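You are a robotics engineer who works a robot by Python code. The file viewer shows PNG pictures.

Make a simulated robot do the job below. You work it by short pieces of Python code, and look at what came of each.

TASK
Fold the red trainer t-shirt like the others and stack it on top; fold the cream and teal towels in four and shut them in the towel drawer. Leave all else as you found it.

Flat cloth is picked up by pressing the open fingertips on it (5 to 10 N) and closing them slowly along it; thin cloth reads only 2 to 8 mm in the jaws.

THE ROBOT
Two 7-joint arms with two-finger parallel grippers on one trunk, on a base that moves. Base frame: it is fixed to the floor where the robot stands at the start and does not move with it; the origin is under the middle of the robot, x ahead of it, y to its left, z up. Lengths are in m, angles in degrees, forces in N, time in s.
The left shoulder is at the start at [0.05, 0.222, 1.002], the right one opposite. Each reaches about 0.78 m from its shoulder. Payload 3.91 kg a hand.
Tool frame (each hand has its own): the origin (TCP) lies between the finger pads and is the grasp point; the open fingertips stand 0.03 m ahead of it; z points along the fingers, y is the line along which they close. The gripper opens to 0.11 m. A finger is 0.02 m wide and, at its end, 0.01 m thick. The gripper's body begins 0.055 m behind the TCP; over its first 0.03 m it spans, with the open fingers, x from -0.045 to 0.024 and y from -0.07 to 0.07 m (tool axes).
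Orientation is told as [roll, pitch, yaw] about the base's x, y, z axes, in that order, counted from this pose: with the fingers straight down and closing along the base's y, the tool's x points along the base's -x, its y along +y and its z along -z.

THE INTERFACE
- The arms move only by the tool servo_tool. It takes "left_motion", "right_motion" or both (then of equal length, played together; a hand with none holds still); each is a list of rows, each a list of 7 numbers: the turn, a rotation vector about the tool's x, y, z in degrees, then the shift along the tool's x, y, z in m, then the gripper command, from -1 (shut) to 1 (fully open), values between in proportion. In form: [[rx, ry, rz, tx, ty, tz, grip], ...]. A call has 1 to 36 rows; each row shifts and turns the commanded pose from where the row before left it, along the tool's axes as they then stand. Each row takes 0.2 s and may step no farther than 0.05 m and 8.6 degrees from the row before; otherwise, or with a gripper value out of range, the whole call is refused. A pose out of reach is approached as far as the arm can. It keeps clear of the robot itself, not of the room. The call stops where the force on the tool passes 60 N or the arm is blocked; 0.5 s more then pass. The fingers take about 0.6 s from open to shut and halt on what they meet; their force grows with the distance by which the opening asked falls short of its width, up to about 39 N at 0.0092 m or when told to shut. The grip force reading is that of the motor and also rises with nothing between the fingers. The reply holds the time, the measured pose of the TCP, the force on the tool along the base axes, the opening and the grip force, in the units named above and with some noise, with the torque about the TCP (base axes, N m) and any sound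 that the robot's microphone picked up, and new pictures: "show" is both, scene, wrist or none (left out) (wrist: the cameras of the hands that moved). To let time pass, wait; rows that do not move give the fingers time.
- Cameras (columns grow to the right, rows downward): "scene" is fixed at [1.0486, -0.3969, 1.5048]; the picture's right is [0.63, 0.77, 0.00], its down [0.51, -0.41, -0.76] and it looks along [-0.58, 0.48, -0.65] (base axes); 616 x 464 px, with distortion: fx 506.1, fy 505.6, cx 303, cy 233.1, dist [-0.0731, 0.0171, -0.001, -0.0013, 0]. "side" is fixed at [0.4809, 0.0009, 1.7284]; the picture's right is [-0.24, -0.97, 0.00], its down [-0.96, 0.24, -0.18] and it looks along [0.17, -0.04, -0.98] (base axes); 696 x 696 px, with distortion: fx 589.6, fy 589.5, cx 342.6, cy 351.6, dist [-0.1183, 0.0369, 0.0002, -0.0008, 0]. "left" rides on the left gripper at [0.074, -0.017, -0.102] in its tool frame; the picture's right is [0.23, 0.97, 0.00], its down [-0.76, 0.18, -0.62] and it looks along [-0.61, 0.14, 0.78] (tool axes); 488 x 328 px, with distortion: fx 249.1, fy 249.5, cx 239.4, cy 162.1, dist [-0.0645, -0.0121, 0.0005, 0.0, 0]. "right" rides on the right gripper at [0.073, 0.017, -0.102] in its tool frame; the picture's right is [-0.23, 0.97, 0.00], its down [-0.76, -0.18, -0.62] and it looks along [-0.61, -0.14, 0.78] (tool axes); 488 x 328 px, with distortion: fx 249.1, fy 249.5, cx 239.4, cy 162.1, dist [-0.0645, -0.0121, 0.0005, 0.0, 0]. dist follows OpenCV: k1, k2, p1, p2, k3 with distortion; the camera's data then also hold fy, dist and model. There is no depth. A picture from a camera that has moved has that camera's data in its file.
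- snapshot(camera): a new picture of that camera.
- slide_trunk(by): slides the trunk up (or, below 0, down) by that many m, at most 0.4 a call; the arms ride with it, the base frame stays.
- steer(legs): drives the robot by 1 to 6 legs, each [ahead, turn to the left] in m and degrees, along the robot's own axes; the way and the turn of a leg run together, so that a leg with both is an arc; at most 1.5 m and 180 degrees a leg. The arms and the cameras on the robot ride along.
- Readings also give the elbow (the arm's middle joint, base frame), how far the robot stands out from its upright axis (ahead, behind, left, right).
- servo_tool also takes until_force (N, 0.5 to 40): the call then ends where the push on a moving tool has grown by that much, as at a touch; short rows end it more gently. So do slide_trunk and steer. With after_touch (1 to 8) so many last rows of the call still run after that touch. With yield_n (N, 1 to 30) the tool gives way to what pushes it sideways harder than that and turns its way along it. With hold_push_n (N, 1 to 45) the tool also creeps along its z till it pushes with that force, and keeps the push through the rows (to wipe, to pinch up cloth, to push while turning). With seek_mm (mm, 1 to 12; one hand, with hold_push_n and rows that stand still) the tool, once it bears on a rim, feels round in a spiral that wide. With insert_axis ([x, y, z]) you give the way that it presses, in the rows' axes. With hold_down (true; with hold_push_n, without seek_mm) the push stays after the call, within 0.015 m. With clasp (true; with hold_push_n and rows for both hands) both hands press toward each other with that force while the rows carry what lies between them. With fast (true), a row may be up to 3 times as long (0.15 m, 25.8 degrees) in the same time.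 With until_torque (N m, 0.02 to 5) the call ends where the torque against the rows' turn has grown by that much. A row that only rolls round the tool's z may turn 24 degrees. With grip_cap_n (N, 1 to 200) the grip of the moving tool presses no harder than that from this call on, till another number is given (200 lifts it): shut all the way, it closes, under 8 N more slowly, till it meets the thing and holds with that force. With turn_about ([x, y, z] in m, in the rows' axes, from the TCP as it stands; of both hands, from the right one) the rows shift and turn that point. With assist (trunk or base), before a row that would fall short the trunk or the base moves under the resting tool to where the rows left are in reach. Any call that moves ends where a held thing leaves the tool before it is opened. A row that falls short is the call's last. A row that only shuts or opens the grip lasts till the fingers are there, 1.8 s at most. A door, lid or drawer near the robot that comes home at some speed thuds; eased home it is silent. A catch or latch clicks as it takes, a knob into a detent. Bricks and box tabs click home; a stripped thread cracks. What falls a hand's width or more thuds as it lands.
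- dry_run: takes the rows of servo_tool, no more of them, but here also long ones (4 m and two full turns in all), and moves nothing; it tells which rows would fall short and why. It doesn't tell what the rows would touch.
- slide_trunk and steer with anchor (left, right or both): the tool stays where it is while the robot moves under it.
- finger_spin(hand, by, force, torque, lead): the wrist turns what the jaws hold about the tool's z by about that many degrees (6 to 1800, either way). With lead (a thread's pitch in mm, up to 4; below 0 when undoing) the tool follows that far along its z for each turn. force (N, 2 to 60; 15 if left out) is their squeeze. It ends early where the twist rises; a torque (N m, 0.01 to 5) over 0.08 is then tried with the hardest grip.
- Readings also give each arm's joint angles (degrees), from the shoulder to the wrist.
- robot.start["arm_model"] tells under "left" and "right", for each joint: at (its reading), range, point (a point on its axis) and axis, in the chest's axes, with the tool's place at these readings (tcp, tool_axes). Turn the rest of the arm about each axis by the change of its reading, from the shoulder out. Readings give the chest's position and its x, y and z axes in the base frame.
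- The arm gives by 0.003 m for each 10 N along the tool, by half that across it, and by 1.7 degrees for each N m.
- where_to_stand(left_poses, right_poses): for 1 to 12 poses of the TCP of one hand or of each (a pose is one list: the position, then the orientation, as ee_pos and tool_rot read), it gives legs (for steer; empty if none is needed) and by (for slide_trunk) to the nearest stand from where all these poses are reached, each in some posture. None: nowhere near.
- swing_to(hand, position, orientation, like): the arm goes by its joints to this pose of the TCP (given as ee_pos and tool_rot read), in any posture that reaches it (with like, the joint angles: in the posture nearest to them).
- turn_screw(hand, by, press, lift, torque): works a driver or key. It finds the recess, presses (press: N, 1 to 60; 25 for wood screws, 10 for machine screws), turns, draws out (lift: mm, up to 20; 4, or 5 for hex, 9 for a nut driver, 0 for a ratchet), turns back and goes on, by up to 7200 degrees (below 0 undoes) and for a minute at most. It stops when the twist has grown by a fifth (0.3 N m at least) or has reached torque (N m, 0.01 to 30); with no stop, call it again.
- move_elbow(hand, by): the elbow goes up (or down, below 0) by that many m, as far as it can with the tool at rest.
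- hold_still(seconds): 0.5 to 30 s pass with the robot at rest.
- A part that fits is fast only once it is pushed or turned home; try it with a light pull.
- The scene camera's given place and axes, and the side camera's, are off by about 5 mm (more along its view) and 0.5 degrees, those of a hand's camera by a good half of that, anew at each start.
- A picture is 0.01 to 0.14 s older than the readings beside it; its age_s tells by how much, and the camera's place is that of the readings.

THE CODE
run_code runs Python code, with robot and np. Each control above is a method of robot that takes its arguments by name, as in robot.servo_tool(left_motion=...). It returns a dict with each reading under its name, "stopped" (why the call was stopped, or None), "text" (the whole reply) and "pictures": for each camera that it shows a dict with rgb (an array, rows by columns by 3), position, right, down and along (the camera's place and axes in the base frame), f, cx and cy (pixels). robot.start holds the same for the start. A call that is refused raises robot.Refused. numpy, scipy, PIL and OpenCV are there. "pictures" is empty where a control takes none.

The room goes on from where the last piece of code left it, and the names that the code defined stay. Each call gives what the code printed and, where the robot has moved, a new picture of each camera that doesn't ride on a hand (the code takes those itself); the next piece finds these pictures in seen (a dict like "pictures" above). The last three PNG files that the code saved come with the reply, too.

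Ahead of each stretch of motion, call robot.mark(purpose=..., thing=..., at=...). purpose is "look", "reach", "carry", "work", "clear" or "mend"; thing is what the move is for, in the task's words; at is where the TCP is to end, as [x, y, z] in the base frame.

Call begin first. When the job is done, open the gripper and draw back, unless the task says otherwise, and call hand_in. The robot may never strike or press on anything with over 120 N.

Request:
begin()

```text
The code runs in /workdir/runs/start0.
time: 0.0
left_ee_pos: [0.3682, 0.1654, 1.0617]
left_tool_rot: [0.0, -0.1, 0.0]
left_force: [0.0, 0.0, 0.0]
left_wrist_torque: [0.0, 0.0, 0.0]
left_width: 0.11
left_grasp_force: 0.0
left_joint angles: [145.1, 38.2, -112.6, 99.8, -47.0, 97.8, -124.2]
left_elbow: [0.197, 0.392, 1.199]
right_ee_pos: [0.3313, -0.0836, 1.0354]
right_tool_rot: [0.1, -0.1, -0.1]
right_force: [0.0, 0.0, 0.0]
right_wrist_torque: [0.0, 0.0, 0.0]
right_width: 0.11
right_grasp_force: 0.0
right_joint angles: [129.6, 30.7, -91.4, 105.9, -51.9, 98.2, -102.3]
right_elbow: [0.255, -0.357, 1.172]
trunk travel left (down, up): [-0.244, 0.238]
robot x, y, heading: [-0.0003, -0.0006, 0.1]
stands out: [0.42, 0.29, 0.46, 0.41]
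chest position: [-0.0, 0.0, 1.0023]
chest axes: [[1.0, 0.0, 0.0], [0.0, 1.0, 0.0], [0.0, 0.0, 1.0]]
at 0 s; pictures: scene, side
```

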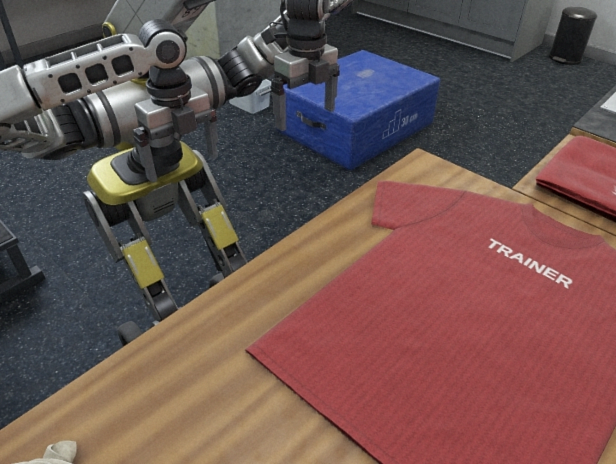

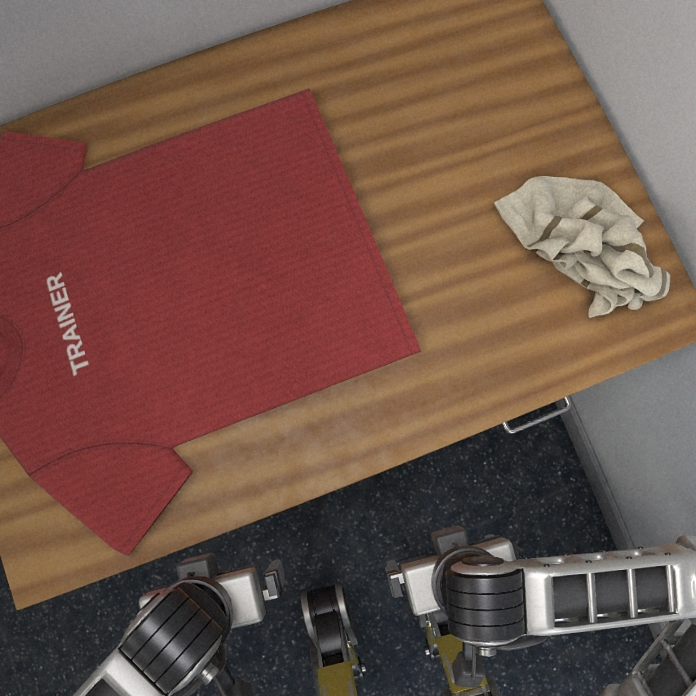

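```python
import os, pickle
from PIL import Image
print(robot.start.keys())
print({k:v for k,v in robot.start.items() if k not in ('pictures','text')})
P={}
for c in ['scene','side','left','right']:
    r=robot.snapshot(camera=c)
    print(r.keys())
    p=r['pictures'][c]; P[c]=p
    print(c,{k:v for k,v in p.items() if k!='rgb'})
for c in ['left','right']:
    Image.fromarray(P[c]['rgb']).resize((976,656),Image.LANCZOS).save(f'{c}0.png')
Image.fromarray(P['scene']['rgb']).resize((1232,928),Image.LANCZOS).save('scene0.png')
print(os.getcwd(), os.listdir('.'))
```

```text
dict_keys(['stopped', 'text', 'time', 'left_ee_pos', 'left_tool_rot', 'left_force', 'left_wrist_torque', 'left_width', 'left_grasp_force', 'left_joint angles', 'left_elbow', 'right_ee_pos', 'right_tool_rot', 'right_force', 'right_wrist_torque', 'right_width', 'right_grasp_force', 'right_joint angles', 'right_elbow', 'trunk travel left (down, up)', 'robot x, y, heading', 'stands out', 'chest position', 'chest axes', 'pictures', 'arm_model'])
{'stopped': None, 'time': 0.0, 'left_ee_pos': [0.3682, 0.1654, 1.0617], 'left_tool_rot': [0.0, -0.1, 0.0], 'left_force': [0.0, 0.0, 0.0], 'left_wrist_torque': [0.0, 0.0, 0.0], 'left_width': 0.11, 'left_grasp_force': 0.0, 'left_joint angles': [145.1, 38.2, -112.6, 99.8, -47.0, 97.8, -124.2], 'left_elbow': [0.197, 0.392, 1.199], 'right_ee_pos': [0.3313, -0.0836, 1.0354], 'right_tool_rot': [0.1, -0.1, -0.1], 'right_force': [0.0, 0.0, 0.0], 'right_wrist_torque': [0.0, 0.0, 0.0], 'right_width': 0.11, 'right_grasp_force': 0.0, 'right_joint angles': [129.6, 30.7, -91.4, 105.9, -51.9, 98.2, -102.3], 'right_elbow': [0.255, -0.357, 1.172], 'trunk travel left (down, up)': [-0.244, 0.238], 'robot x, y, heading': [-0.0003, -0.0006, 0.1], 'stands out': [0.42, 0.29, 0.46, 0.41], 'chest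 position': [-0.0, 0.0, 1.0023], 'chest axes': [[1.0, 0.0, 0.0], [0.0, 1.0, 0.0], [0.0, 0.0, 1.0]], 'arm_model': {'left': {'at': [145.08, 38.21, -112.56, 99.76, -46.95, 97.75, -124.19], 'range': [[-66.0, 170.0], [-23.0, 147.0], [-147.0, 147.0], [2.0, 144.0], [-164.0, 164.0], [-115.0, 115.0], [-172.0, 172.0]], 'point': [[0.05, 0.1578, 0.0], [0.05, 0.2222, 0.0], [0.0902, 0.2775, 0.0575], [0.1967, 0.3918, 0.1967], [0.259, 0.326, 0.2228], [0.3679, 0.1654, 0.2494], [0.3679, 0.1654, 0.1944]], 'axis': [[0.0, -1.0, 0.0], [-0.82, 0.0, 0.5724], [-0.4497, -0.6186, -0.6443], [0.6214, 0.3015, -0.7232], [-0.5561, 0.8199, -0.136], [0.8275, 0.5614, 0.0012], [-0.0016, 0.0003, 1.0]], 'slides': [False, False, False, False, False, False, False], 'tcp': [0.3682, 0.1654, 0.0594], 'tool_axes': [[-1.0, 0.0006, -0.0016], [0.0006, 1.0, -0.0003], [0.0016, -0.0003, -1.0]]}, 'right': {'at': [129.62, 30.74, -91.4, 105.94, -51.88, 98.23, -102.27], 'range': [[-66.0, 170.0], [-23.0, 147.0], [-147.0, 147.0], [2.0, 144.0], [-164.0, 164.0], [-115.0, 115.0], [-172.0, 172.0]], 'point': [[0.05, -0.1578, 0.0], [0.05, -0.2222, 0.0], [0.1091, -0.2679, 0.0489], [0.2552, -0.3572, 0.1693], [0.2897, -0.2732, 0.1948], [0.3311, -0.0839, 0.2231], [0.3312, -0.0838, 0.1681]], 'axis': [[0.0, -1.0, 0.0], [0.6377, 0.0, -0.7703], [0.662, -0.5111, 0.5481], [-0.6279, 0.021, 0.778], [0.2116, 0.9666, 0.1446], [-0.9768, 0.2139, -0.0007], [0.001, 0.0014, -1.0]], 'slides': [False, False, False, False, False, False, False], 'tcp': [0.3313, -0.0836, 0.0331], 'tool_axes': [[-1.0, 0.0015, -0.001], [0.0015, 1.0, 0.0014], [0.001, 0.0014, -1.0]]}}}
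dict_keys(['stopped', 'text', 'taken', 'pictures'])
scene {'position': array([ 1.0486, -0.3969,  1.5048]), 'right': array([0.6337, 0.7736, 0.    ]), 'down': array([ 0.5062, -0.4147, -0.7561]), 'along': array([-0.5849,  0.4792, -0.6544]), 'f': 506.1, 'cx': 303.0, 'cy': 233.1, 'fy': 505.6, 'dist': array([-0.0731,  0.0171, -0.001 , -0.0013,  0.    ]), 'model': 'radial', 'age_s': 0.044}
dict_keys(['stopped', 'text', 'taken', 'pictures'])
side {'position': array([4.8090e-01, 9.0000e-04, 1.7284e+00]), 'right': array([-0.2417, -0.9704,  0.    ]), 'down': array([-0.9553,  0.2379, -0.1754]), 'along': array([ 0.1702, -0.0424, -0.9845]), 'f': 589.6, 'cx': 342.6, 'cy': 351.6, 'fy': 589.5, 'dist': array([-0.1183,  0.0369,  0.0002, -0.0008,  0.    ]), 'model': 'radial', 'age_s': 0.02}
dict_keys(['stopped', 'text', 'taken', 'pictures'])
left {'position': array([0.2942, 0.1489, 1.1635]), 'right': array([-2.263e-01,  9.741e-01, -3.000e-04]), 'down': array([0.7617, 0.1772, 0.6232]), 'along': array([ 0.6071,  0.1408, -0.782 ]), 'f': 249.1, 'cx': 239.4, 'cy': 162.1, 'fy': 249.5, 'dist': array([-0.0645, -0.0121,  0.0005,  0.    ,  0.    ]), 'model': 'radial', 'age_s': 0.017}
dict_keys(['stopped', 'text', 'taken', 'pictures'])
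right {'position': array([ 0.2574, -0.0666,  1.1375]), 'right': array([0.229 , 0.9734, 0.001 ]), 'down': array([ 0.7617, -0.1799,  0.6225]), 'along': array([ 0.6061, -0.1417, -0.7827]), 'f': 249.1, 'cx': 239.4, 'cy': 162.1, 'fy': 249.5, 'dist': array([-0.0645, -0.0121,  0.0005,  0.    ,  0.    ]), 'model': 'radial', 'age_s': 0.04}
/workdir/runs/start0 ['now.json', '.link', 'left0.png', '.new', '.mark', '.shown', 'right0.png', 'scene0.png', 'printed.txt', 'pics']
at 0 s; pictures: left0.png, right0.png, scene0.png
```

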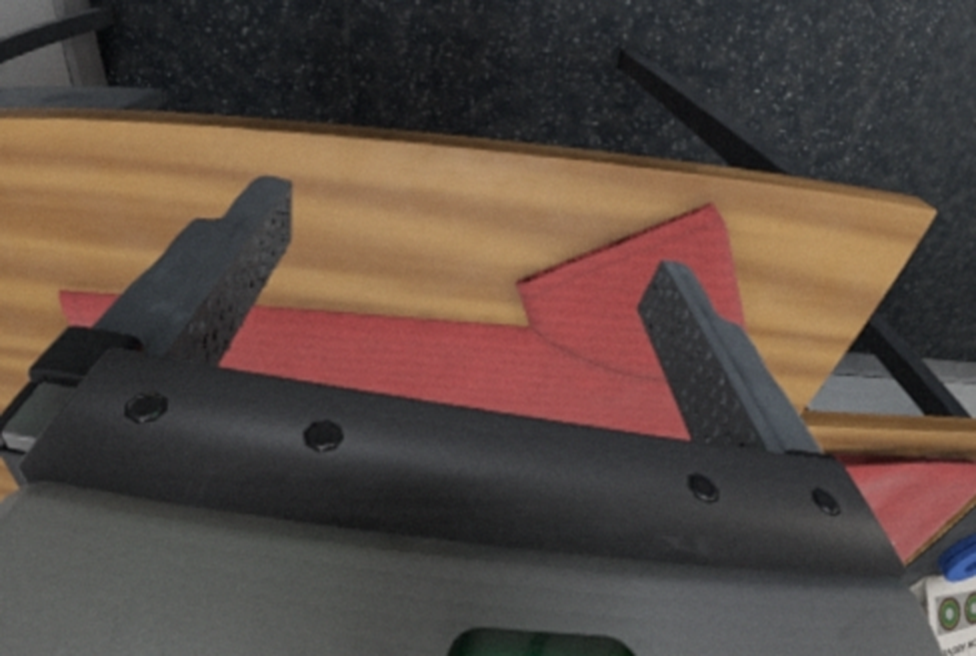

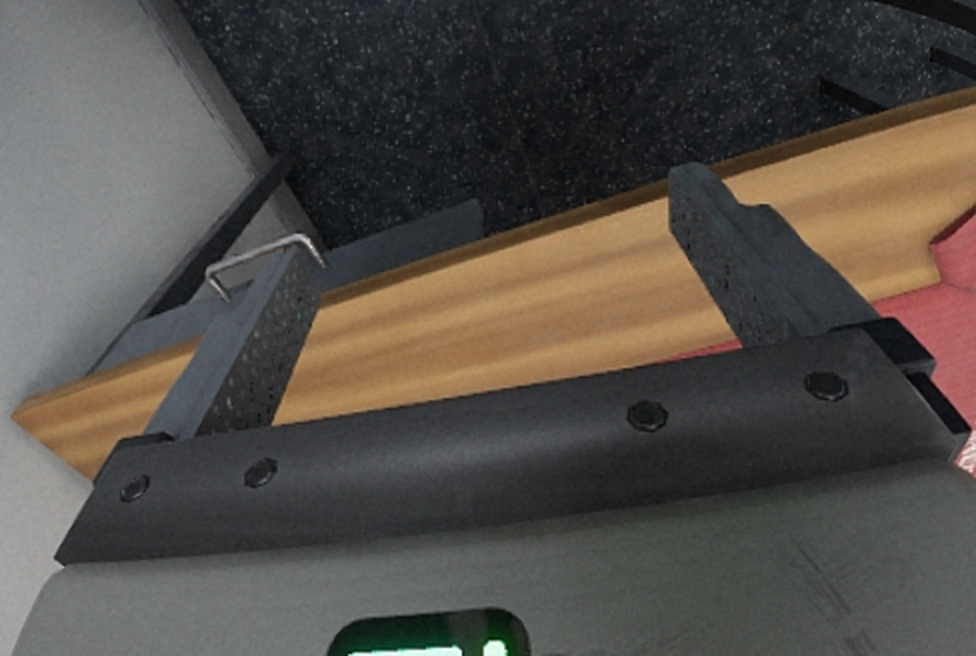

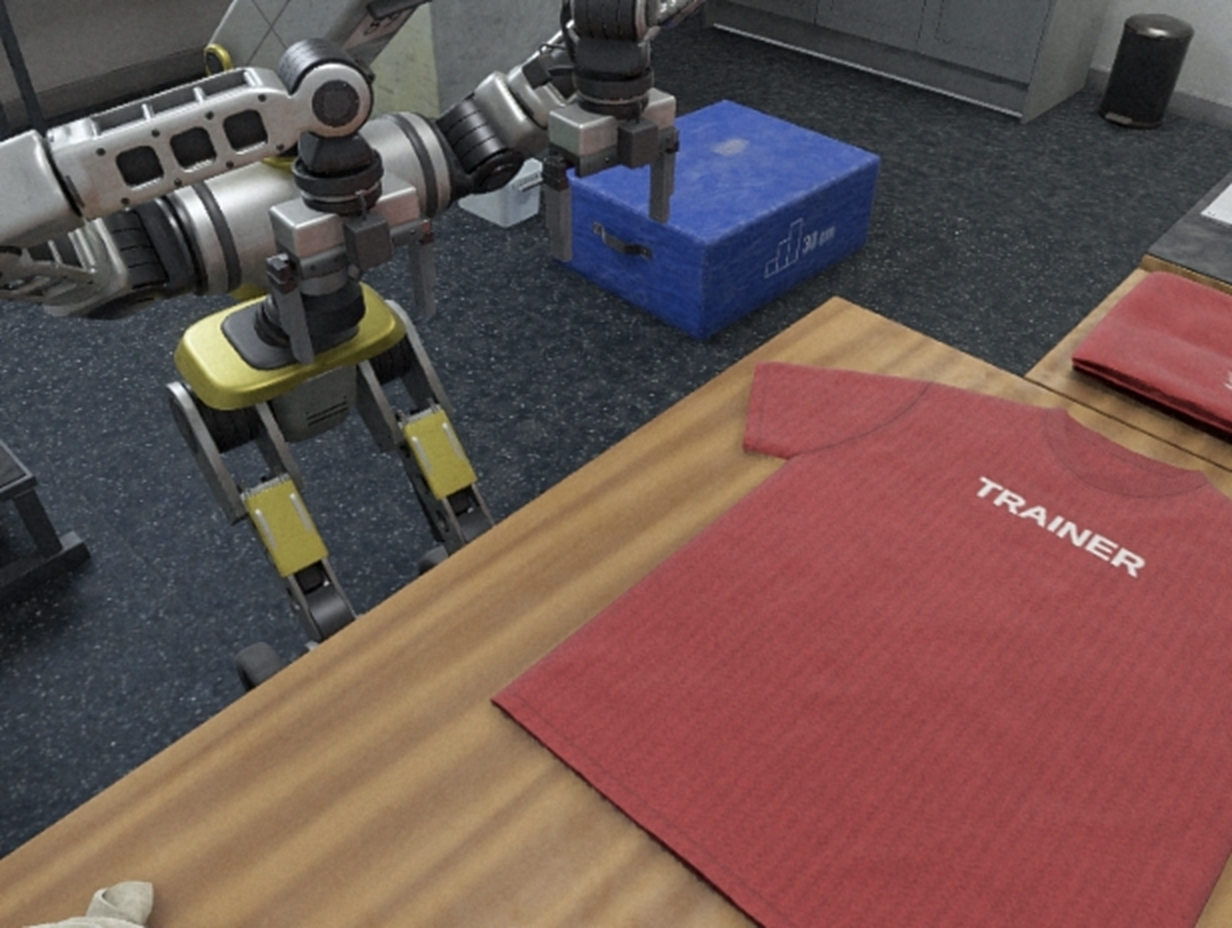

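```python
import cv2
from scipy.spatial.transform import Rotation as Rot
def Kd(p):
    return np.array([[p['f'],0,p['cx']],[0,p.get('fy',p['f']),p['cy']],[0,0,1.]]), np.array(p['dist'],float)
def ray(p,uv):
    K,d=Kd(p)
    n=cv2.undistortPointsIter(np.array(uv,float).reshape(-1,1,2),K,d,None,None,(cv2.TERM_CRITERIA_COUNT|cv2.TERM_CRITERIA_EPS,50,1e-9)).reshape(-1,2)
    v=n[:,:1]*p['right']+n[:,1:]*p['down']+p['along']
    v/=np.linalg.norm(v,axis=1,keepdims=True)
    return v[0] if np.ndim(uv)==1 else v
def onz(p,uv,z):
    v=ray(p,uv); o=np.array(p['position'])
    t=(z-o[2])/v[...,2]
    return o+v*np.expand_dims(t,-1)
def proj(p,X):
    X=np.array(X,float); one=X.ndim==1
    d=X.reshape(-1,3)-p['position']
    c=np.stack([d@p['right'],d@p['down'],d@p['along']],1)
    x=c[:,0]/c[:,2]; y=c[:,1]/c[:,2]; r2=x*x+y*y
    k1,k2,p1,p2,k3=p['dist']
    f=1+k1*r2+k2*r2*r2+k3*r2**3
    xd=x*f+2*p1*x*y+p2*(r2+2*x*x); yd=y*f+p1*(r2+2*y*y)+2*p2*x*y
    uv=np.stack([p['f']*xd+p['cx'],p.get('fy',p['f'])*yd+p['cy']],1)
    uv[(c[:,2]<0.01)|(r2>2.2)]=-1e4
    return uv[0] if one else uv
def tri(*obs):
    A=np.zeros((3,3));b=np.zeros(3);L=[]
    for p,uv in obs:
        v=ray(p,uv);M=np.eye(3)-np.outer(v,v);A+=M;b+=M@p['position'];L.append((M,p['position']))
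    X=np.linalg.solve(A,b)
    return X,[round(float(np.linalg.norm(M@(X-o))),4) for M,o in L]
np.set_printoptions(precision=4,suppress=True,linewidth=150)
print('hem near',tri((P['scene'],(246,350)),(P['side'],(420,351)),(P['left'],(30,146))))
print('table corner',tri((P['scene'],(418,148)),(P['side'],(17,609)),(P['left'],(468,105))))
print('sleeve a',tri((P['scene'],(378.5,181)),(P['side'],(129,555)),(P['left'],(356,101))))
print('sleeve b',tri((P['scene'],(371.5,225)),(P['side'],(192,471)),(P['left'],(258,142))))
print('armpit',tri((P['scene'],(394,229)),(P['side'],(175,448)),(P['left'],(264,163))))
print('handle',tri((P['side'],(507,431)),(P['right'],(151,119))),tri((P['side'],(570,407)),(P['right'],(104,135))))
def ortho(p,z,x0,x1,y0,y1,s=1000,grid=0.1):
    # up = +x, left = +y
    xs=np.arange(x1,x0,-1/s); ys=np.arange(y1,y0,-1/s)
    X,Y=np.meshgrid(xs,ys,indexing='ij')
    uv=proj(p,np.stack([X.ravel(),Y.ravel(),np.full(X.size,z)],1)).astype(np.float32).reshape(X.shape+(2,))
    im=cv2.remap(np.ascontiguousarray(p['rgb']),uv[...,0],uv[...,1],cv2.INTER_CUBIC)
    if grid:
        ov=im.copy()
        for x in np.arange(np.ceil(x0/grid)*grid,x1,grid):
            r=int(round((x1-x)*s)); cv2.line(ov,(0,r),(im.shape[1],r),(0,255,255),1)
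        for y in np.arange(np.ceil(y0/grid)*grid,y1,grid):
            c=int(round((y1-y)*s)); cv2.line(ov,(c,0),(c,im.shape[0]),(0,255,255),1)
        im=cv2.addWeighted(im,0.75,ov,0.25,0)
        for x in np.arange(np.ceil(x0/grid)*grid,x1,grid):
            r=int(round((x1-x)*s)); cv2.putText(im,f'{x:.2f}',(2,r-2),0,0.4,(255,255,0),1)
        for y in np.arange(np.ceil(y0/grid)*grid,y1,grid):
            c=int(round((y1-y)*s)); cv2.putText(im,f'{y:.2f}',(c+2,12),0,0.4,(255,255,0),1)
    return im
def save(im,n,sc=1):
    I=Image.fromarray(im)
    if sc!=1: I=I.resize((int(I.width*sc),int(I.height*sc)),Image.LANCZOS)
    I.save(n)
```

```text
hem near (array([ 0.6073, -0.1557,  0.8245]), [0.0008, 0.0016, 0.0019])
table corner (array([0.3674, 0.5423, 0.8204]), [0.003, 0.0037, 0.0035])
sleeve a (array([0.4095, 0.3524, 0.8239]), [0.0028, 0.0041, 0.0035])
sleeve b (array([0.5117, 0.2297, 0.8231]), [0.001, 0.002, 0.0014])
armpit (array([0.552 , 0.251 , 0.8251]), [0.0031, 0.0042, 0.0027])
handle (array([ 0.4511, -0.2914,  0.697 ]), [0.0021, 0.0021]) (array([ 0.4642, -0.415 ,  0.6899]), [0.0004, 0.0004])
at 0 s; pictures: none, as the robot has not moved
```

```python
save(ortho(P['side'],0.822,0.25,1.35,-0.75,0.75,s=800),'o1.png')
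save(ortho(P['scene'],0.822,0.25,1.35,-0.5,1.2,s=800),'o2.png')
save(P['side']['rgb'],'s.png',2)
```

```text
at 0 s; pictures: o1.png, o2.png, s.png
```

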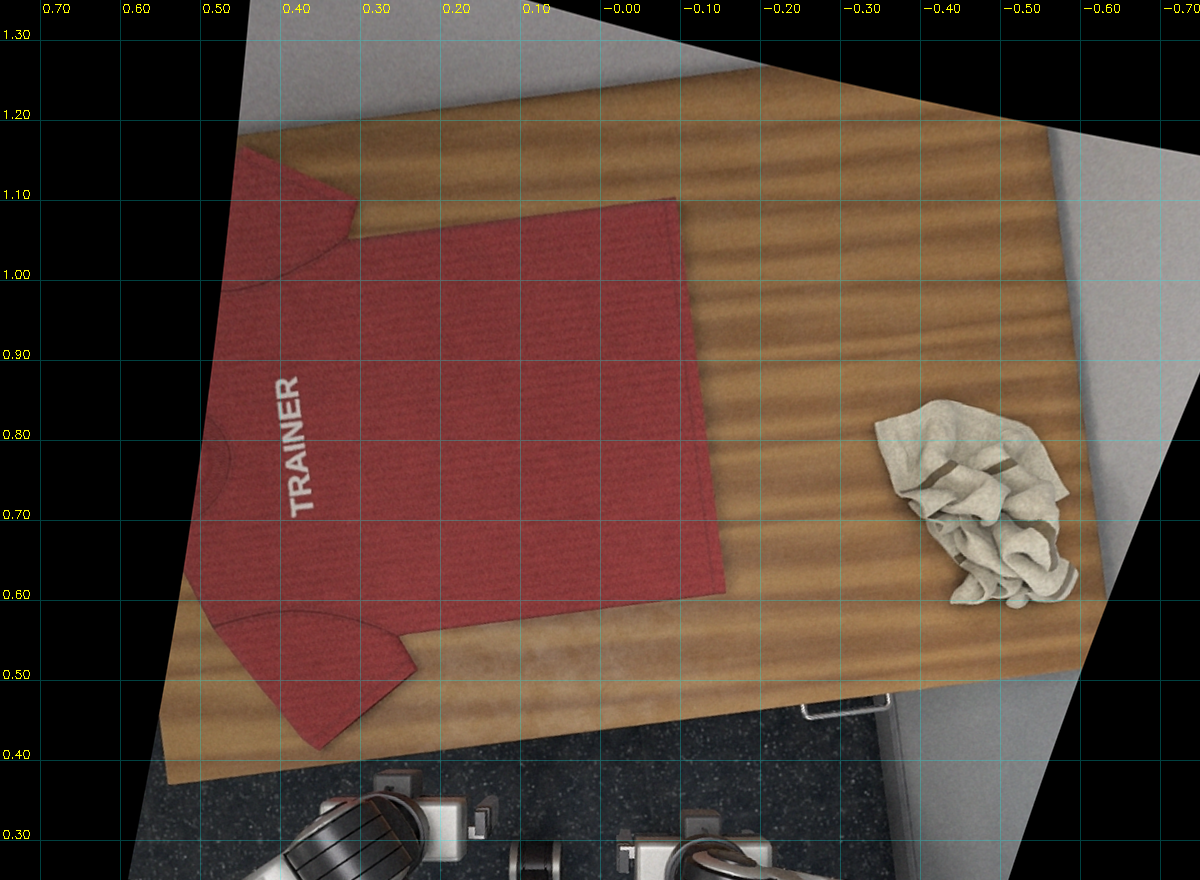

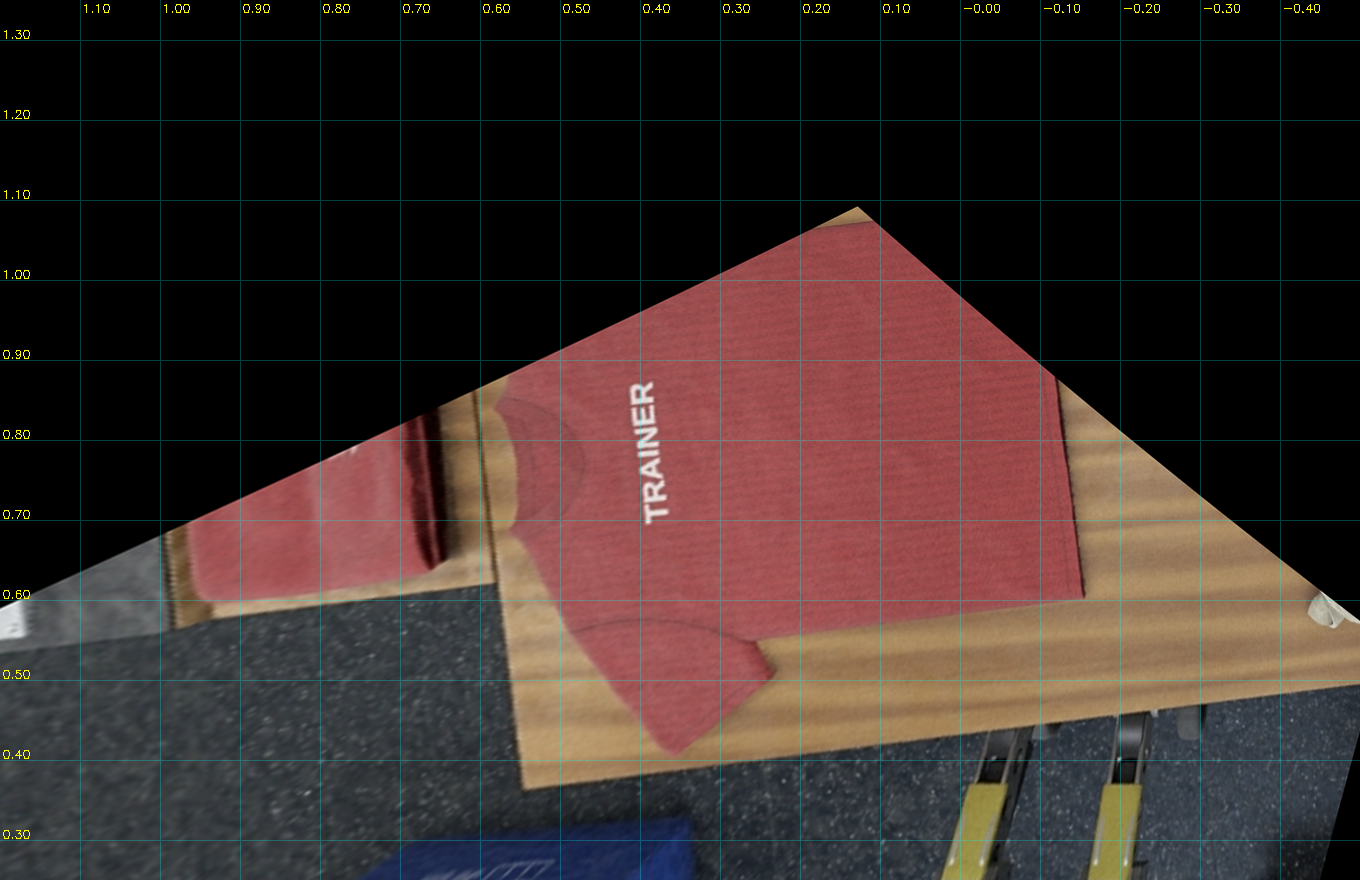

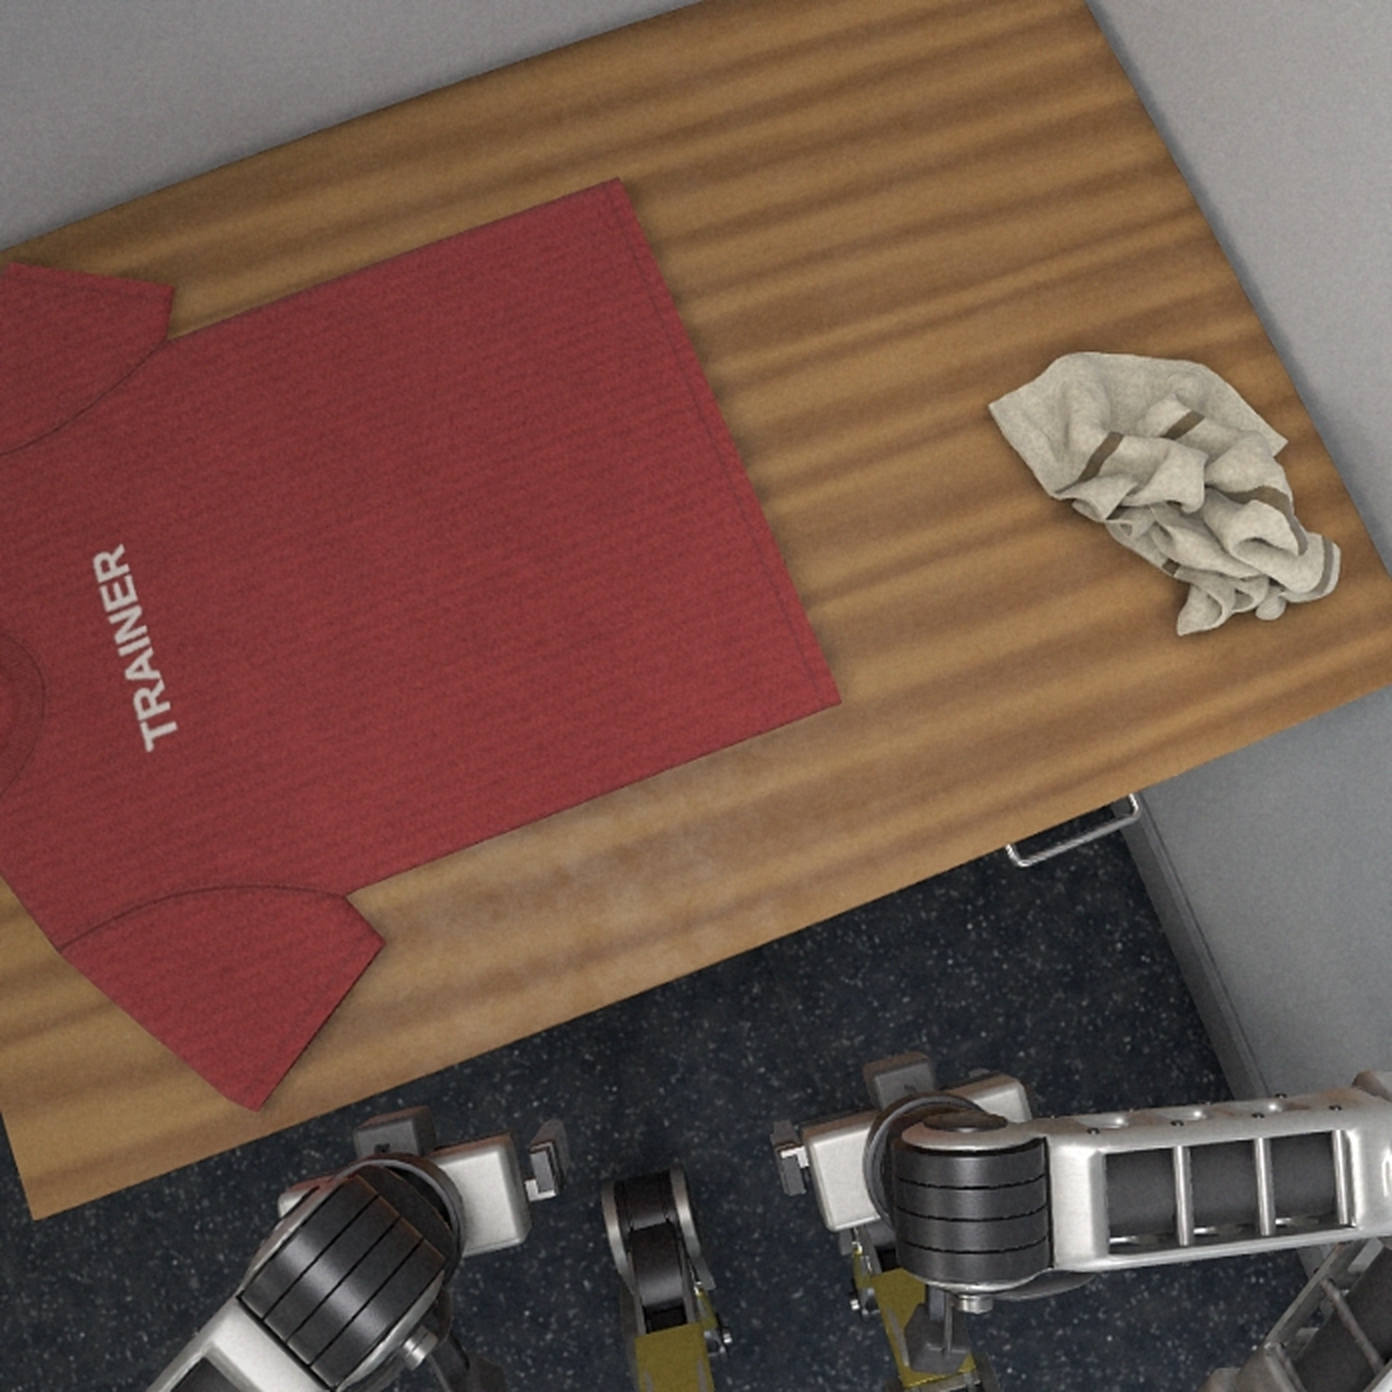

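```python
R0=np.diag([-1.,1,-1])
def RPY(r,p,y): return Rot.from_euler('xyz',[r,p,y],degrees=True).as_matrix()@R0
def toRPY(R): return Rot.from_matrix(R@R0.T).as_euler('xyz',degrees=True)
ST=dict(robot.start); GR={'left':1.0,'right':1.0}
def upd(r):
    for k,v in r.items():
        if k not in('pictures',): ST[k]=v
    for c,p in r.get('pictures',{}).items(): P[c]=p
    return r
def cur(h): return np.array(ST[h+'_ee_pos']),RPY(*ST[h+'_tool_rot'])
def show(r=None):
    r=r or ST
    print('t',r.get('time'),'stopped',r.get('stopped'),'base',r.get('robot x, y, heading'),'chest',r.get('chest position'))
    for h in('left','right'):
        if h+'_ee_pos' in r: print(' ',h,r[h+'_ee_pos'],r[h+'_tool_rot'],'F',r[h+'_force'],'w',r[h+'_width'],'gf',r[h+'_grasp_force'],'q',r[h+'_joint angles'],'el',r[h+'_elbow'])
def slerp(Ra,Rb,s): return Ra@Rot.from_rotvec(Rot.from_matrix(Ra.T@Rb).as_rotvec()*s).as_matrix()
def ang(Ra,Rb): return np.degrees(np.linalg.norm(Rot.from_matrix(Ra.T@Rb).as_rotvec()))
def rows_from(p,R,poses):
    rows=[]
    for q,Q,g in poses:
        rv=np.degrees(Rot.from_matrix(R.T@Q).as_rotvec()); t=R.T@(np.array(q)-p)
        rows.append([*map(float,rv),*map(float,t),float(np.clip(g,-1,1))]); p=np.array(q);R=Q
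    return rows
def interp(wps,step=0.04,astep=7.5,smooth=0):
    # wps: dict hand-> list of (p,R,g) of equal length, the first is the start. Returns dict hand-> poses (synchronised)
    hs=list(wps); n=len(wps[hs[0]]); out={h:[] for h in hs}
    for i in range(1,n):
        k=1
        for h in hs:
            a,b=wps[h][i-1],wps[h][i]
            k=max(k,int(np.ceil(np.linalg.norm(np.array(b[0])-a[0])/step-1e-6)),int(np.ceil(ang(a[1],b[1])/astep-1e-6)))
        for h in hs:
            a,b=wps[h][i-1],wps[h][i]
            for j in range(1,k+1):
                s=j/k; out[h].append((np.array(a[0])*(1-s)+np.array(b[0])*s,slerp(a[1],b[1],s),a[2]*(1-s)+b[2]*s))
    for _ in range(smooth):
        for h in hs:
            L=[wps[h][0]]+out[h]
            out[h]=[((L[i-1][0]+2*L[i][0]+L[i+1][0])/4,L[i][1],L[i][2]) for i in range(1,len(L)-1)]+[L[-1]]
    return out
def plan(step=0.04,astep=7.5,smooth=0,**w):
    wps={h:[(*cur(h),GR[h])]+[(np.array(x[0],float),x[1],x[2] if len(x)>2 else GR[h]) for x in L] for h,L in w.items()}
    o=interp(wps,step,astep,smooth)
    return {h+'_motion':rows_from(*cur(h),o[h]) for h in o}
def dry(m):
    r=robot.dry_run(**m); print(r['text']); return r
def go(m,quiet=False,**kw):
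    n=len(next(iter(m.values())))
    for i in range(0,n,36):
        r=upd(robot.servo_tool(**{k:v[i:i+36] for k,v in m.items()},**kw))
        for k,v in m.items(): GR[k.split('_')[0]]=v[min(i+35,n-1)][6]
        if r['stopped']: break
    if not quiet:
        show(r)
        ex=[l for l in r['text'].split('\n') if not l.startswith(('left_','right_','time','trunk travel','robot x','stands out','chest'))]
        if ex: print('  ',' | '.join(ex))
    return r
def snap(c):
    P[c]=robot.snapshot(camera=c)['pictures'][c]; return P[c]
def wsave(c,n=None,sc=2,flip=True):
    im=P[c]['rgb']
    save(np.ascontiguousarray(im[::-1,::-1]) if flip else im,n or c+'.png',sc)
m=plan(left=[([0.50,0.52,1.22],RPY(0,-35,25))])
print(len(m['left_motion'])); dry(m)
print(onz(P['side'],(325,586),0.12), tri((P['scene'],(128,330)),(P['side'],(440,600))))
```

```text
11
every row is in reach
[0.1618 0.1279 0.12  ] (array([ 0.1061, -0.176 ,  0.4071]), [0.0511, 0.0511])
at 0 s; pictures: scene, side
```

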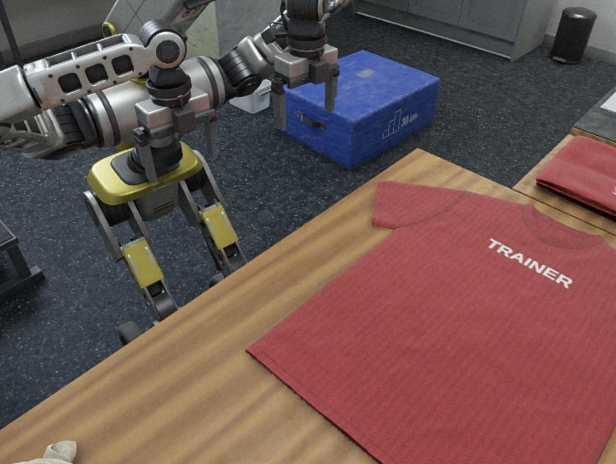

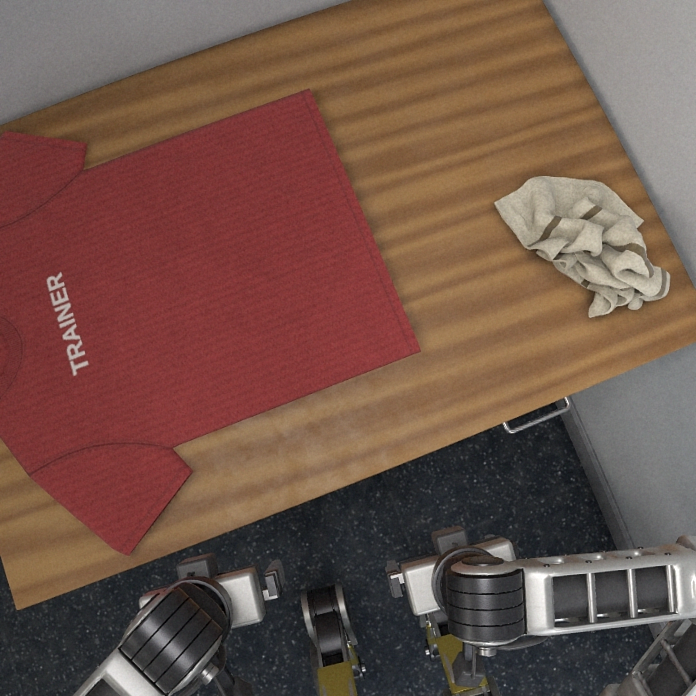

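```python
robot.mark(purpose='look',thing='the stack of folded t-shirts and the teal towel',at=[0.52,0.54,1.22])
m=plan(left=[([0.52,0.54,1.22],RPY(0,-35,25))],step=0.045)
go(m,show='wrist')
snap('left'); wsave('left',sc=2.5); LK1=P['left']
```

```text
t 2.6 stopped None base [-0.0003, -0.0006, 0.1] chest [-0.0001, -0.0001, 1.0014]
  left [0.5087, 0.5133, 1.2084] [0.7, -32.7, 22.7] F [-4.0, -1.5, -1.9] w 0.11 gf 0.1 q [140.8, 40.5, -109.5, 31.5, -89.5, 97.5, -172.9] el [0.206, 0.401, 1.182]
  right [0.3312, -0.0837, 1.0355] [0.1, -0.1, -0.1] F [0.3, 1.1, -1.4] w 0.11 gf 0.0 q [129.7, 30.7, -91.3, 105.8, -51.8, 98.3, -102.3] el [0.255, -0.357, 1.171]
   left hand out of reach, approached as far as the arm can: row 10 (row 10: joint 7 at its end (1 is at the shoulder); short by 0.031 m and 3.0 degrees) | left joints allow a turn about the tool's z of: [0.0, -340.0]
at 3 s; pictures: scene, side, left.png
```

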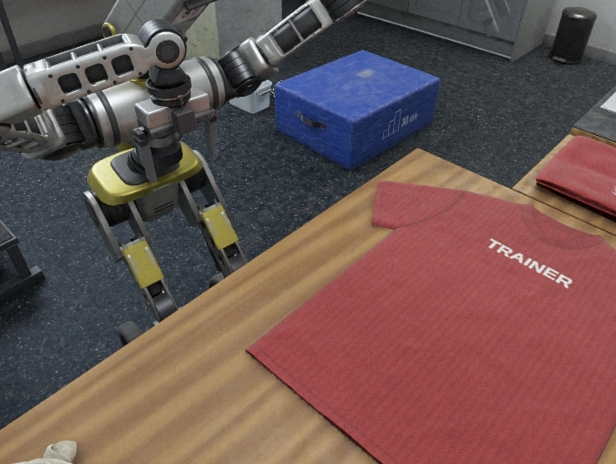

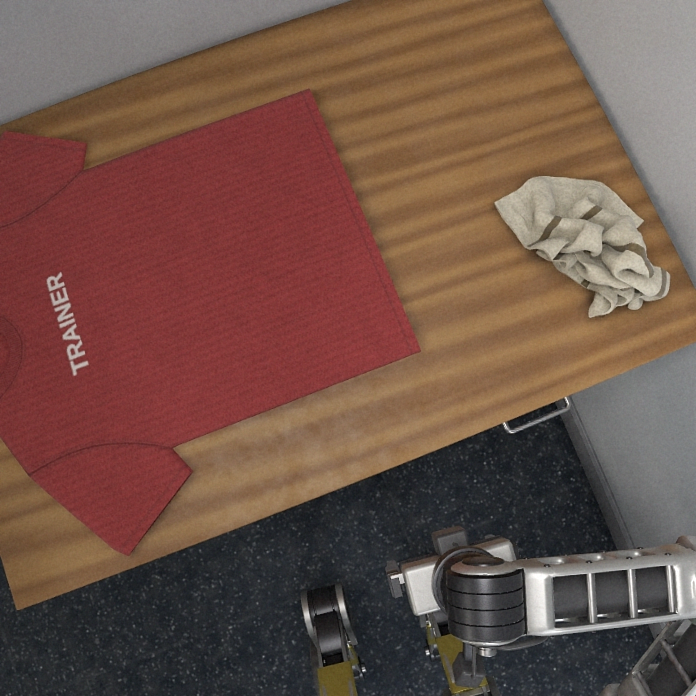

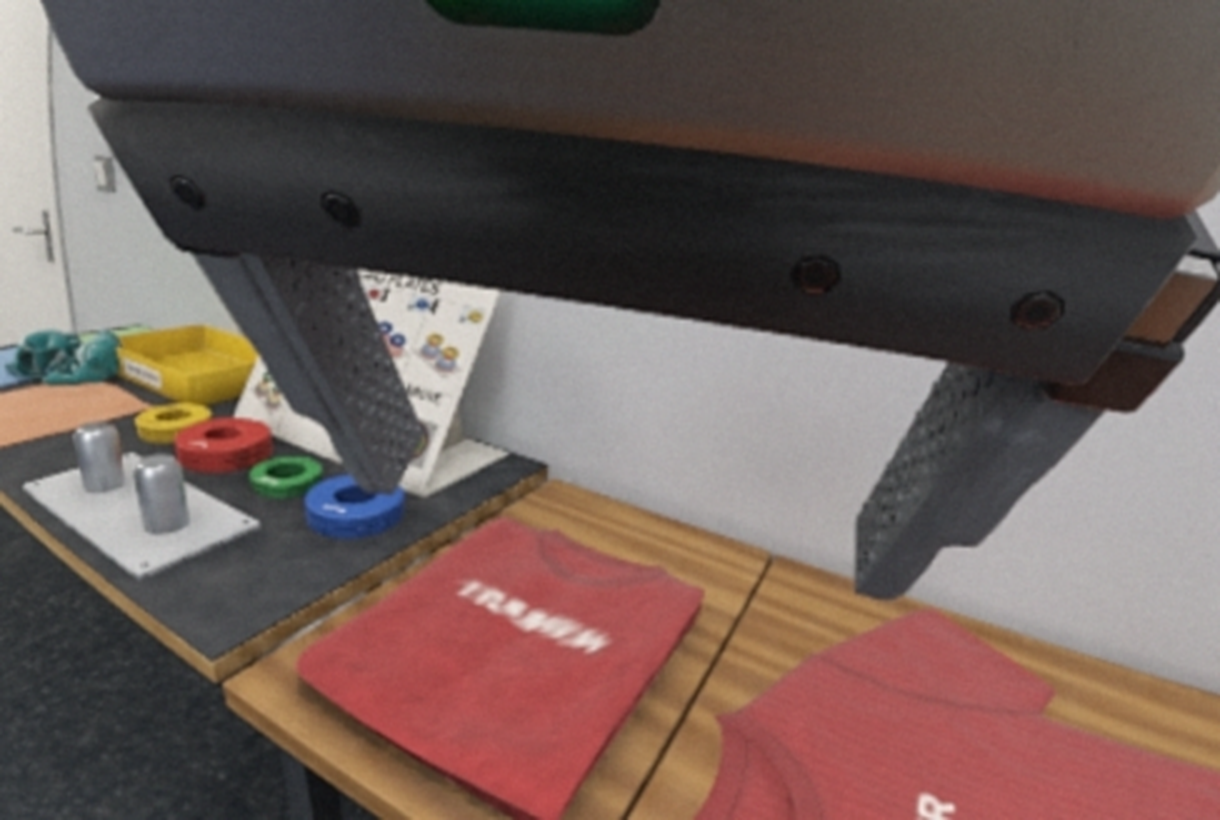

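```python
def fl(u,v,sc=2.5): return (488-u/sc-0.5,328-v/sc-0.5)
print('stack near right top',tri((LK1,fl(560,817)),(P['scene'],(536,178))))
print('stack near left top',tri((LK1,fl(298,660)),(P['scene'],(573,136))))
print('side table near left',tri((LK1,fl(223,684)),(P['scene'],(570,134))))
for n,uv in dict(a=(560,817),b=(298,660),c=(500,517),d=(703,590)).items(): print(n,onz(LK1,fl(*uv),0.855))
print('teal',onz(LK1,fl(65,378),0.83),onz(LK1,fl(10,378),0.83),onz(LK1,fl(115,378),0.83))
save(ortho(LK1,0.855,0.45,1.3,0.2,1.3,s=1000),'o1.png')
save(ortho(LK1,0.825,0.0,1.4,0.8,3.0,s=500),'o2.png')
im=LK1['rgb'][::-1,::-1][110:200,0:130]; save(np.ascontiguousarray(im),'z.png',8)
```

```text
stack near right top (array([0.6561, 0.6165, 0.8534]), [0.0002, 0.0002])
stack near left top (array([0.6164, 0.8695, 0.8582]), [0.0045, 0.0045])
side table near left (array([0.5802, 0.9371, 0.8193]), [0.0013, 0.0013])
a [0.6554 0.616  0.855 ]
b [0.6217 0.879  0.855 ]
c [0.9238 0.9336 0.855 ]
d [0.966  0.6653 0.855 ]
teal [0.7187 1.9061 0.83  ] [0.6366 1.9683 0.83  ] [0.7916 1.8519 0.83  ]
at 3 s; pictures: o1.png, o2.png, z.png
```

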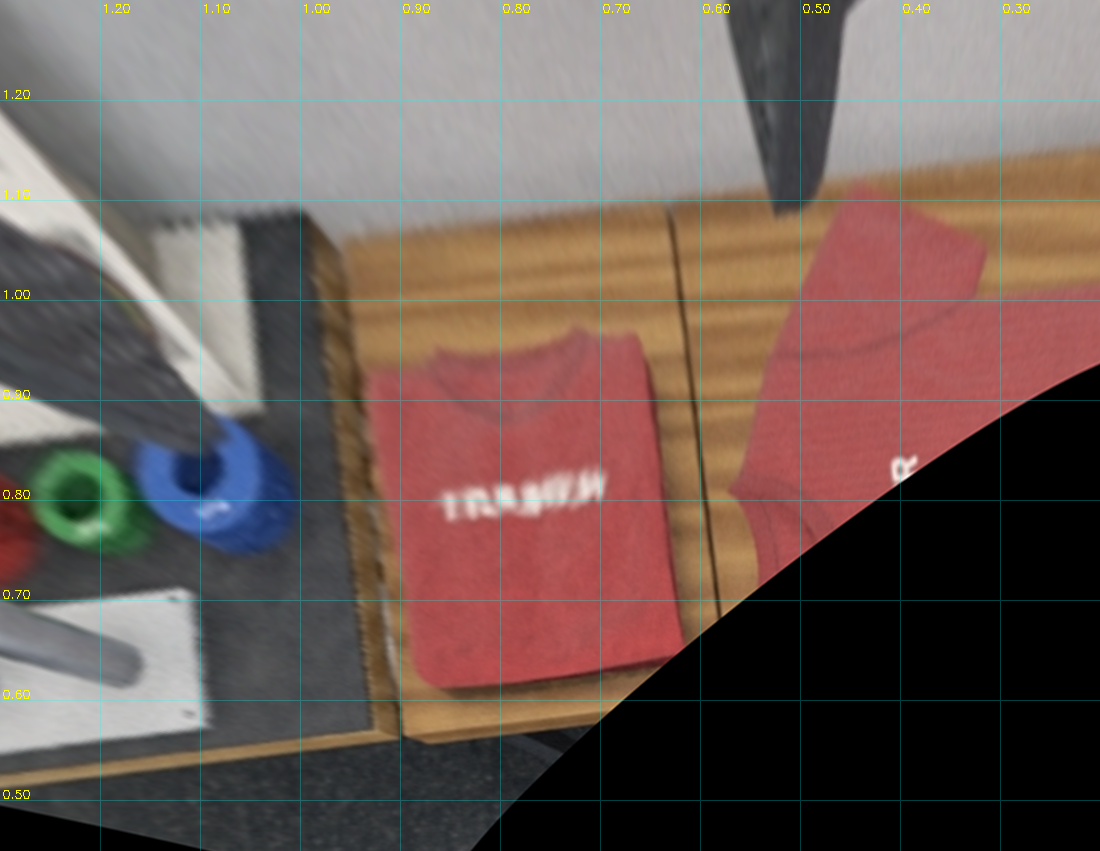

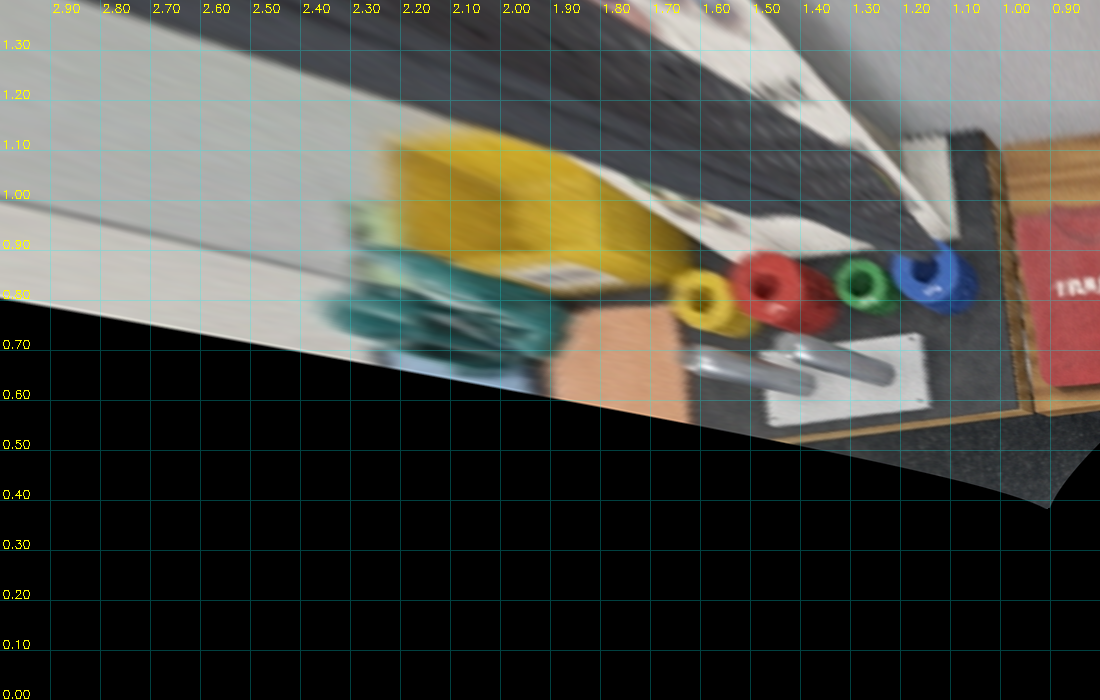

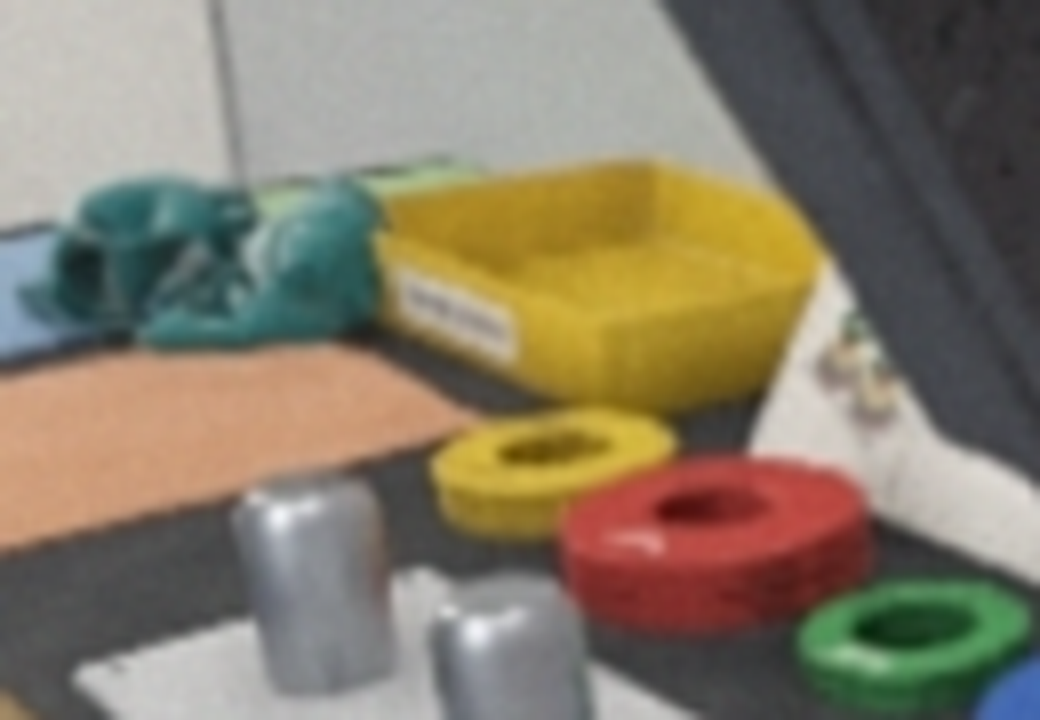

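```python
# table frame
e1=onz(P['side'],(17,609),0.822); e2=onz(P['side'],(695,344),0.822); print(e1,e2)
d=(e1-e2)[:2]; TA=np.degrees(np.arctan2(-d[0],d[1])); print('table angle',TA)
TO=np.array([0.369,0.542]); 
U=np.array([np.cos(np.radians(TA)),np.sin(np.radians(TA)),0]); V=np.array([-U[1],U[0],0])
def W(u,v,z): return np.array([TO[0],TO[1],0])+u*U+v*V+np.array([0,0,z])
def T(p): 
    p=np.array(p,float); q=p[...,:2]-TO; return np.stack([q@U[:2],q@V[:2],p[...,2]],-1)
S0=P['side'];C0=P['scene']
for n,uv in dict(hemN=(420,351),hemF=(310,89),slN=(129,555),slN2=(192,471),pitN=(175,448),shN=(31,474),slF2=(87,143),pitF=(84,170),slF=(6,131),wall=(695,285),back=(350,0)).items(): print(n,T(onz(S0,uv,0.824)))
for n,uv in dict(neckN=(533,204),neckF=(604,237),shN=(466,191),hemN=(246,350),slN=(378.5,181),side=(513,188)).items(): print('sc',n,T(onz(C0,uv,0.824)))
for n,uv in dict(a=(560,817),b=(298,660),c=(500,517),d=(703,590)).items(): print('stack',n,T(onz(LK1,fl(*uv),0.855)))
def ony(p,uv,y):
    v=ray(p,uv);o=p['position'];return o+v*(y-o[1])/v[1]
print('pelvis front',ony(C0,(163,182),0),'box',ony(C0,(160,205),0),ony(C0,(163,217),0),'chest',ony(C0,(160,95),0))
for y in(-0.11,-0.13,-0.15): print(y,'knee',ony(C0,(133,243),y),'shin',ony(C0,(151,283),y),'wheel',ony(C0,(131,330),y))
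for y in(0.11,0.13,0.15): print(y,'knee',ony(C0,(211,207),y),'shin',ony(C0,(228,243),y),'wheel',ony(C0,(217,277),y))
def orthoT(p,z,u0,u1,v0,v1,s=1000,grid=0.1):
    us=np.arange(u1,u0,-1/s); vs=np.arange(v1,v0,-1/s)
    A,B=np.meshgrid(us,vs,indexing='ij')
    X=np.array([TO[0],TO[1],z])+A.reshape(-1,1)*U+B.reshape(-1,1)*V
    uv=proj(p,X).astype(np.float32).reshape(A.shape+(2,))
    im=cv2.remap(np.ascontiguousarray(p['rgb']),uv[...,0],uv[...,1],cv2.INTER_CUBIC)
    if grid:
        ov=im.copy()
        gu=np.arange(np.ceil(u0/grid)*grid,u1,grid); gv=np.arange(np.ceil(v0/grid)*grid,v1,grid)
        for x in gu: r=int(round((u1-x)*s)); cv2.line(ov,(0,r),(im.shape[1],r),(0,255,255),1)
        for y in gv: c=int(round((v1-y)*s)); cv2.line(ov,(c,0),(c,im.shape[0]),(0,255,255),1)
        im=cv2.addWeighted(im,0.75,ov,0.25,0)
        for x in gu: r=int(round((u1-x)*s)); cv2.putText(im,f'{x:.2f}',(2,r-2),0,0.4,(255,255,0),1)
        for y in gv: c=int(round((v1-y)*s)); cv2.putText(im,f'{y:.2f}',(c+2,12),0,0.4,(255,255,0),1)
    return im
save(orthoT(C0,0.824,-0.1,0.9,-0.9,0.4),'o1.png')
save(np.ascontiguousarray(C0['rgb'][100:360,60:280]),'z.png',4)
```

```text
[0.3709 0.5392 0.822 ] [ 0.5107 -0.5999  0.822 ]
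table angle 6.9994789301078715
hemN [ 0.1532 -0.7216  0.824 ]
hemF [ 0.6484 -0.7216  0.824 ]
slN [ 0.02   -0.1964  0.824 ]
slN2 [ 0.1053 -0.3285  0.824 ]
pitN [ 0.1474 -0.315   0.824 ]
shN [ 0.1885 -0.0867  0.824 ]
slF2 [ 0.6955 -0.3275  0.824 ]
pitF [ 0.6476 -0.3093  0.824 ]
slF [ 0.7775 -0.1958  0.824 ]
wall [ 0.0907 -1.1962  0.824 ]
back [ 0.7997 -0.855   0.824 ]
sc neckN [ 0.3212 -0.0179  0.824 ]
sc neckF [ 0.4817 -0.0201  0.824 ]
sc shN [ 0.1858 -0.0804  0.824 ]
sc hemN [ 0.151  -0.7205  0.824 ]
sc slN [ 0.016  -0.1889  0.824 ]
sc side [0.26   0.0078 0.824 ]
stack a [0.2932 0.0386 0.855 ]
stack b [0.2919 0.3037 0.855 ]
stack c [0.5984 0.3211 0.855 ]
stack d [0.6076 0.0496 0.855 ]
pelvis front [-0.0044  0.      0.7562] box [-0.0648  0.      0.6453] [-0.063   0.      0.6033] chest [0.0853 0.     1.0302]
-0.11 knee [-0.0331 -0.11    0.5873] shin [ 0.0283 -0.11    0.4795] wheel [-0.4673 -0.11   -0.2192]
-0.13 knee [ 0.0423 -0.13    0.6512] shin [ 0.0994 -0.13    0.551 ] wheel [-0.3617 -0.13   -0.099 ]
-0.15 knee [ 0.1177 -0.15    0.7152] shin [ 0.1706 -0.15    0.6225] wheel [-0.256  -0.15    0.0212]
0.11 knee [0.025  0.11   0.6378] shin [0.0968 0.11   0.5527] wheel [-0.0076  0.11    0.3322]
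0.13 knee [-0.0154  0.13    0.6036] shin [0.0593 0.13   0.5151] wheel [-0.0492  0.13    0.286 ]
0.15 knee [-0.0558  0.15    0.5694] shin [0.0217 0.15   0.4775] wheel [-0.0909  0.15    0.2397]
at 3 s; pictures: o1.png, z.png
```

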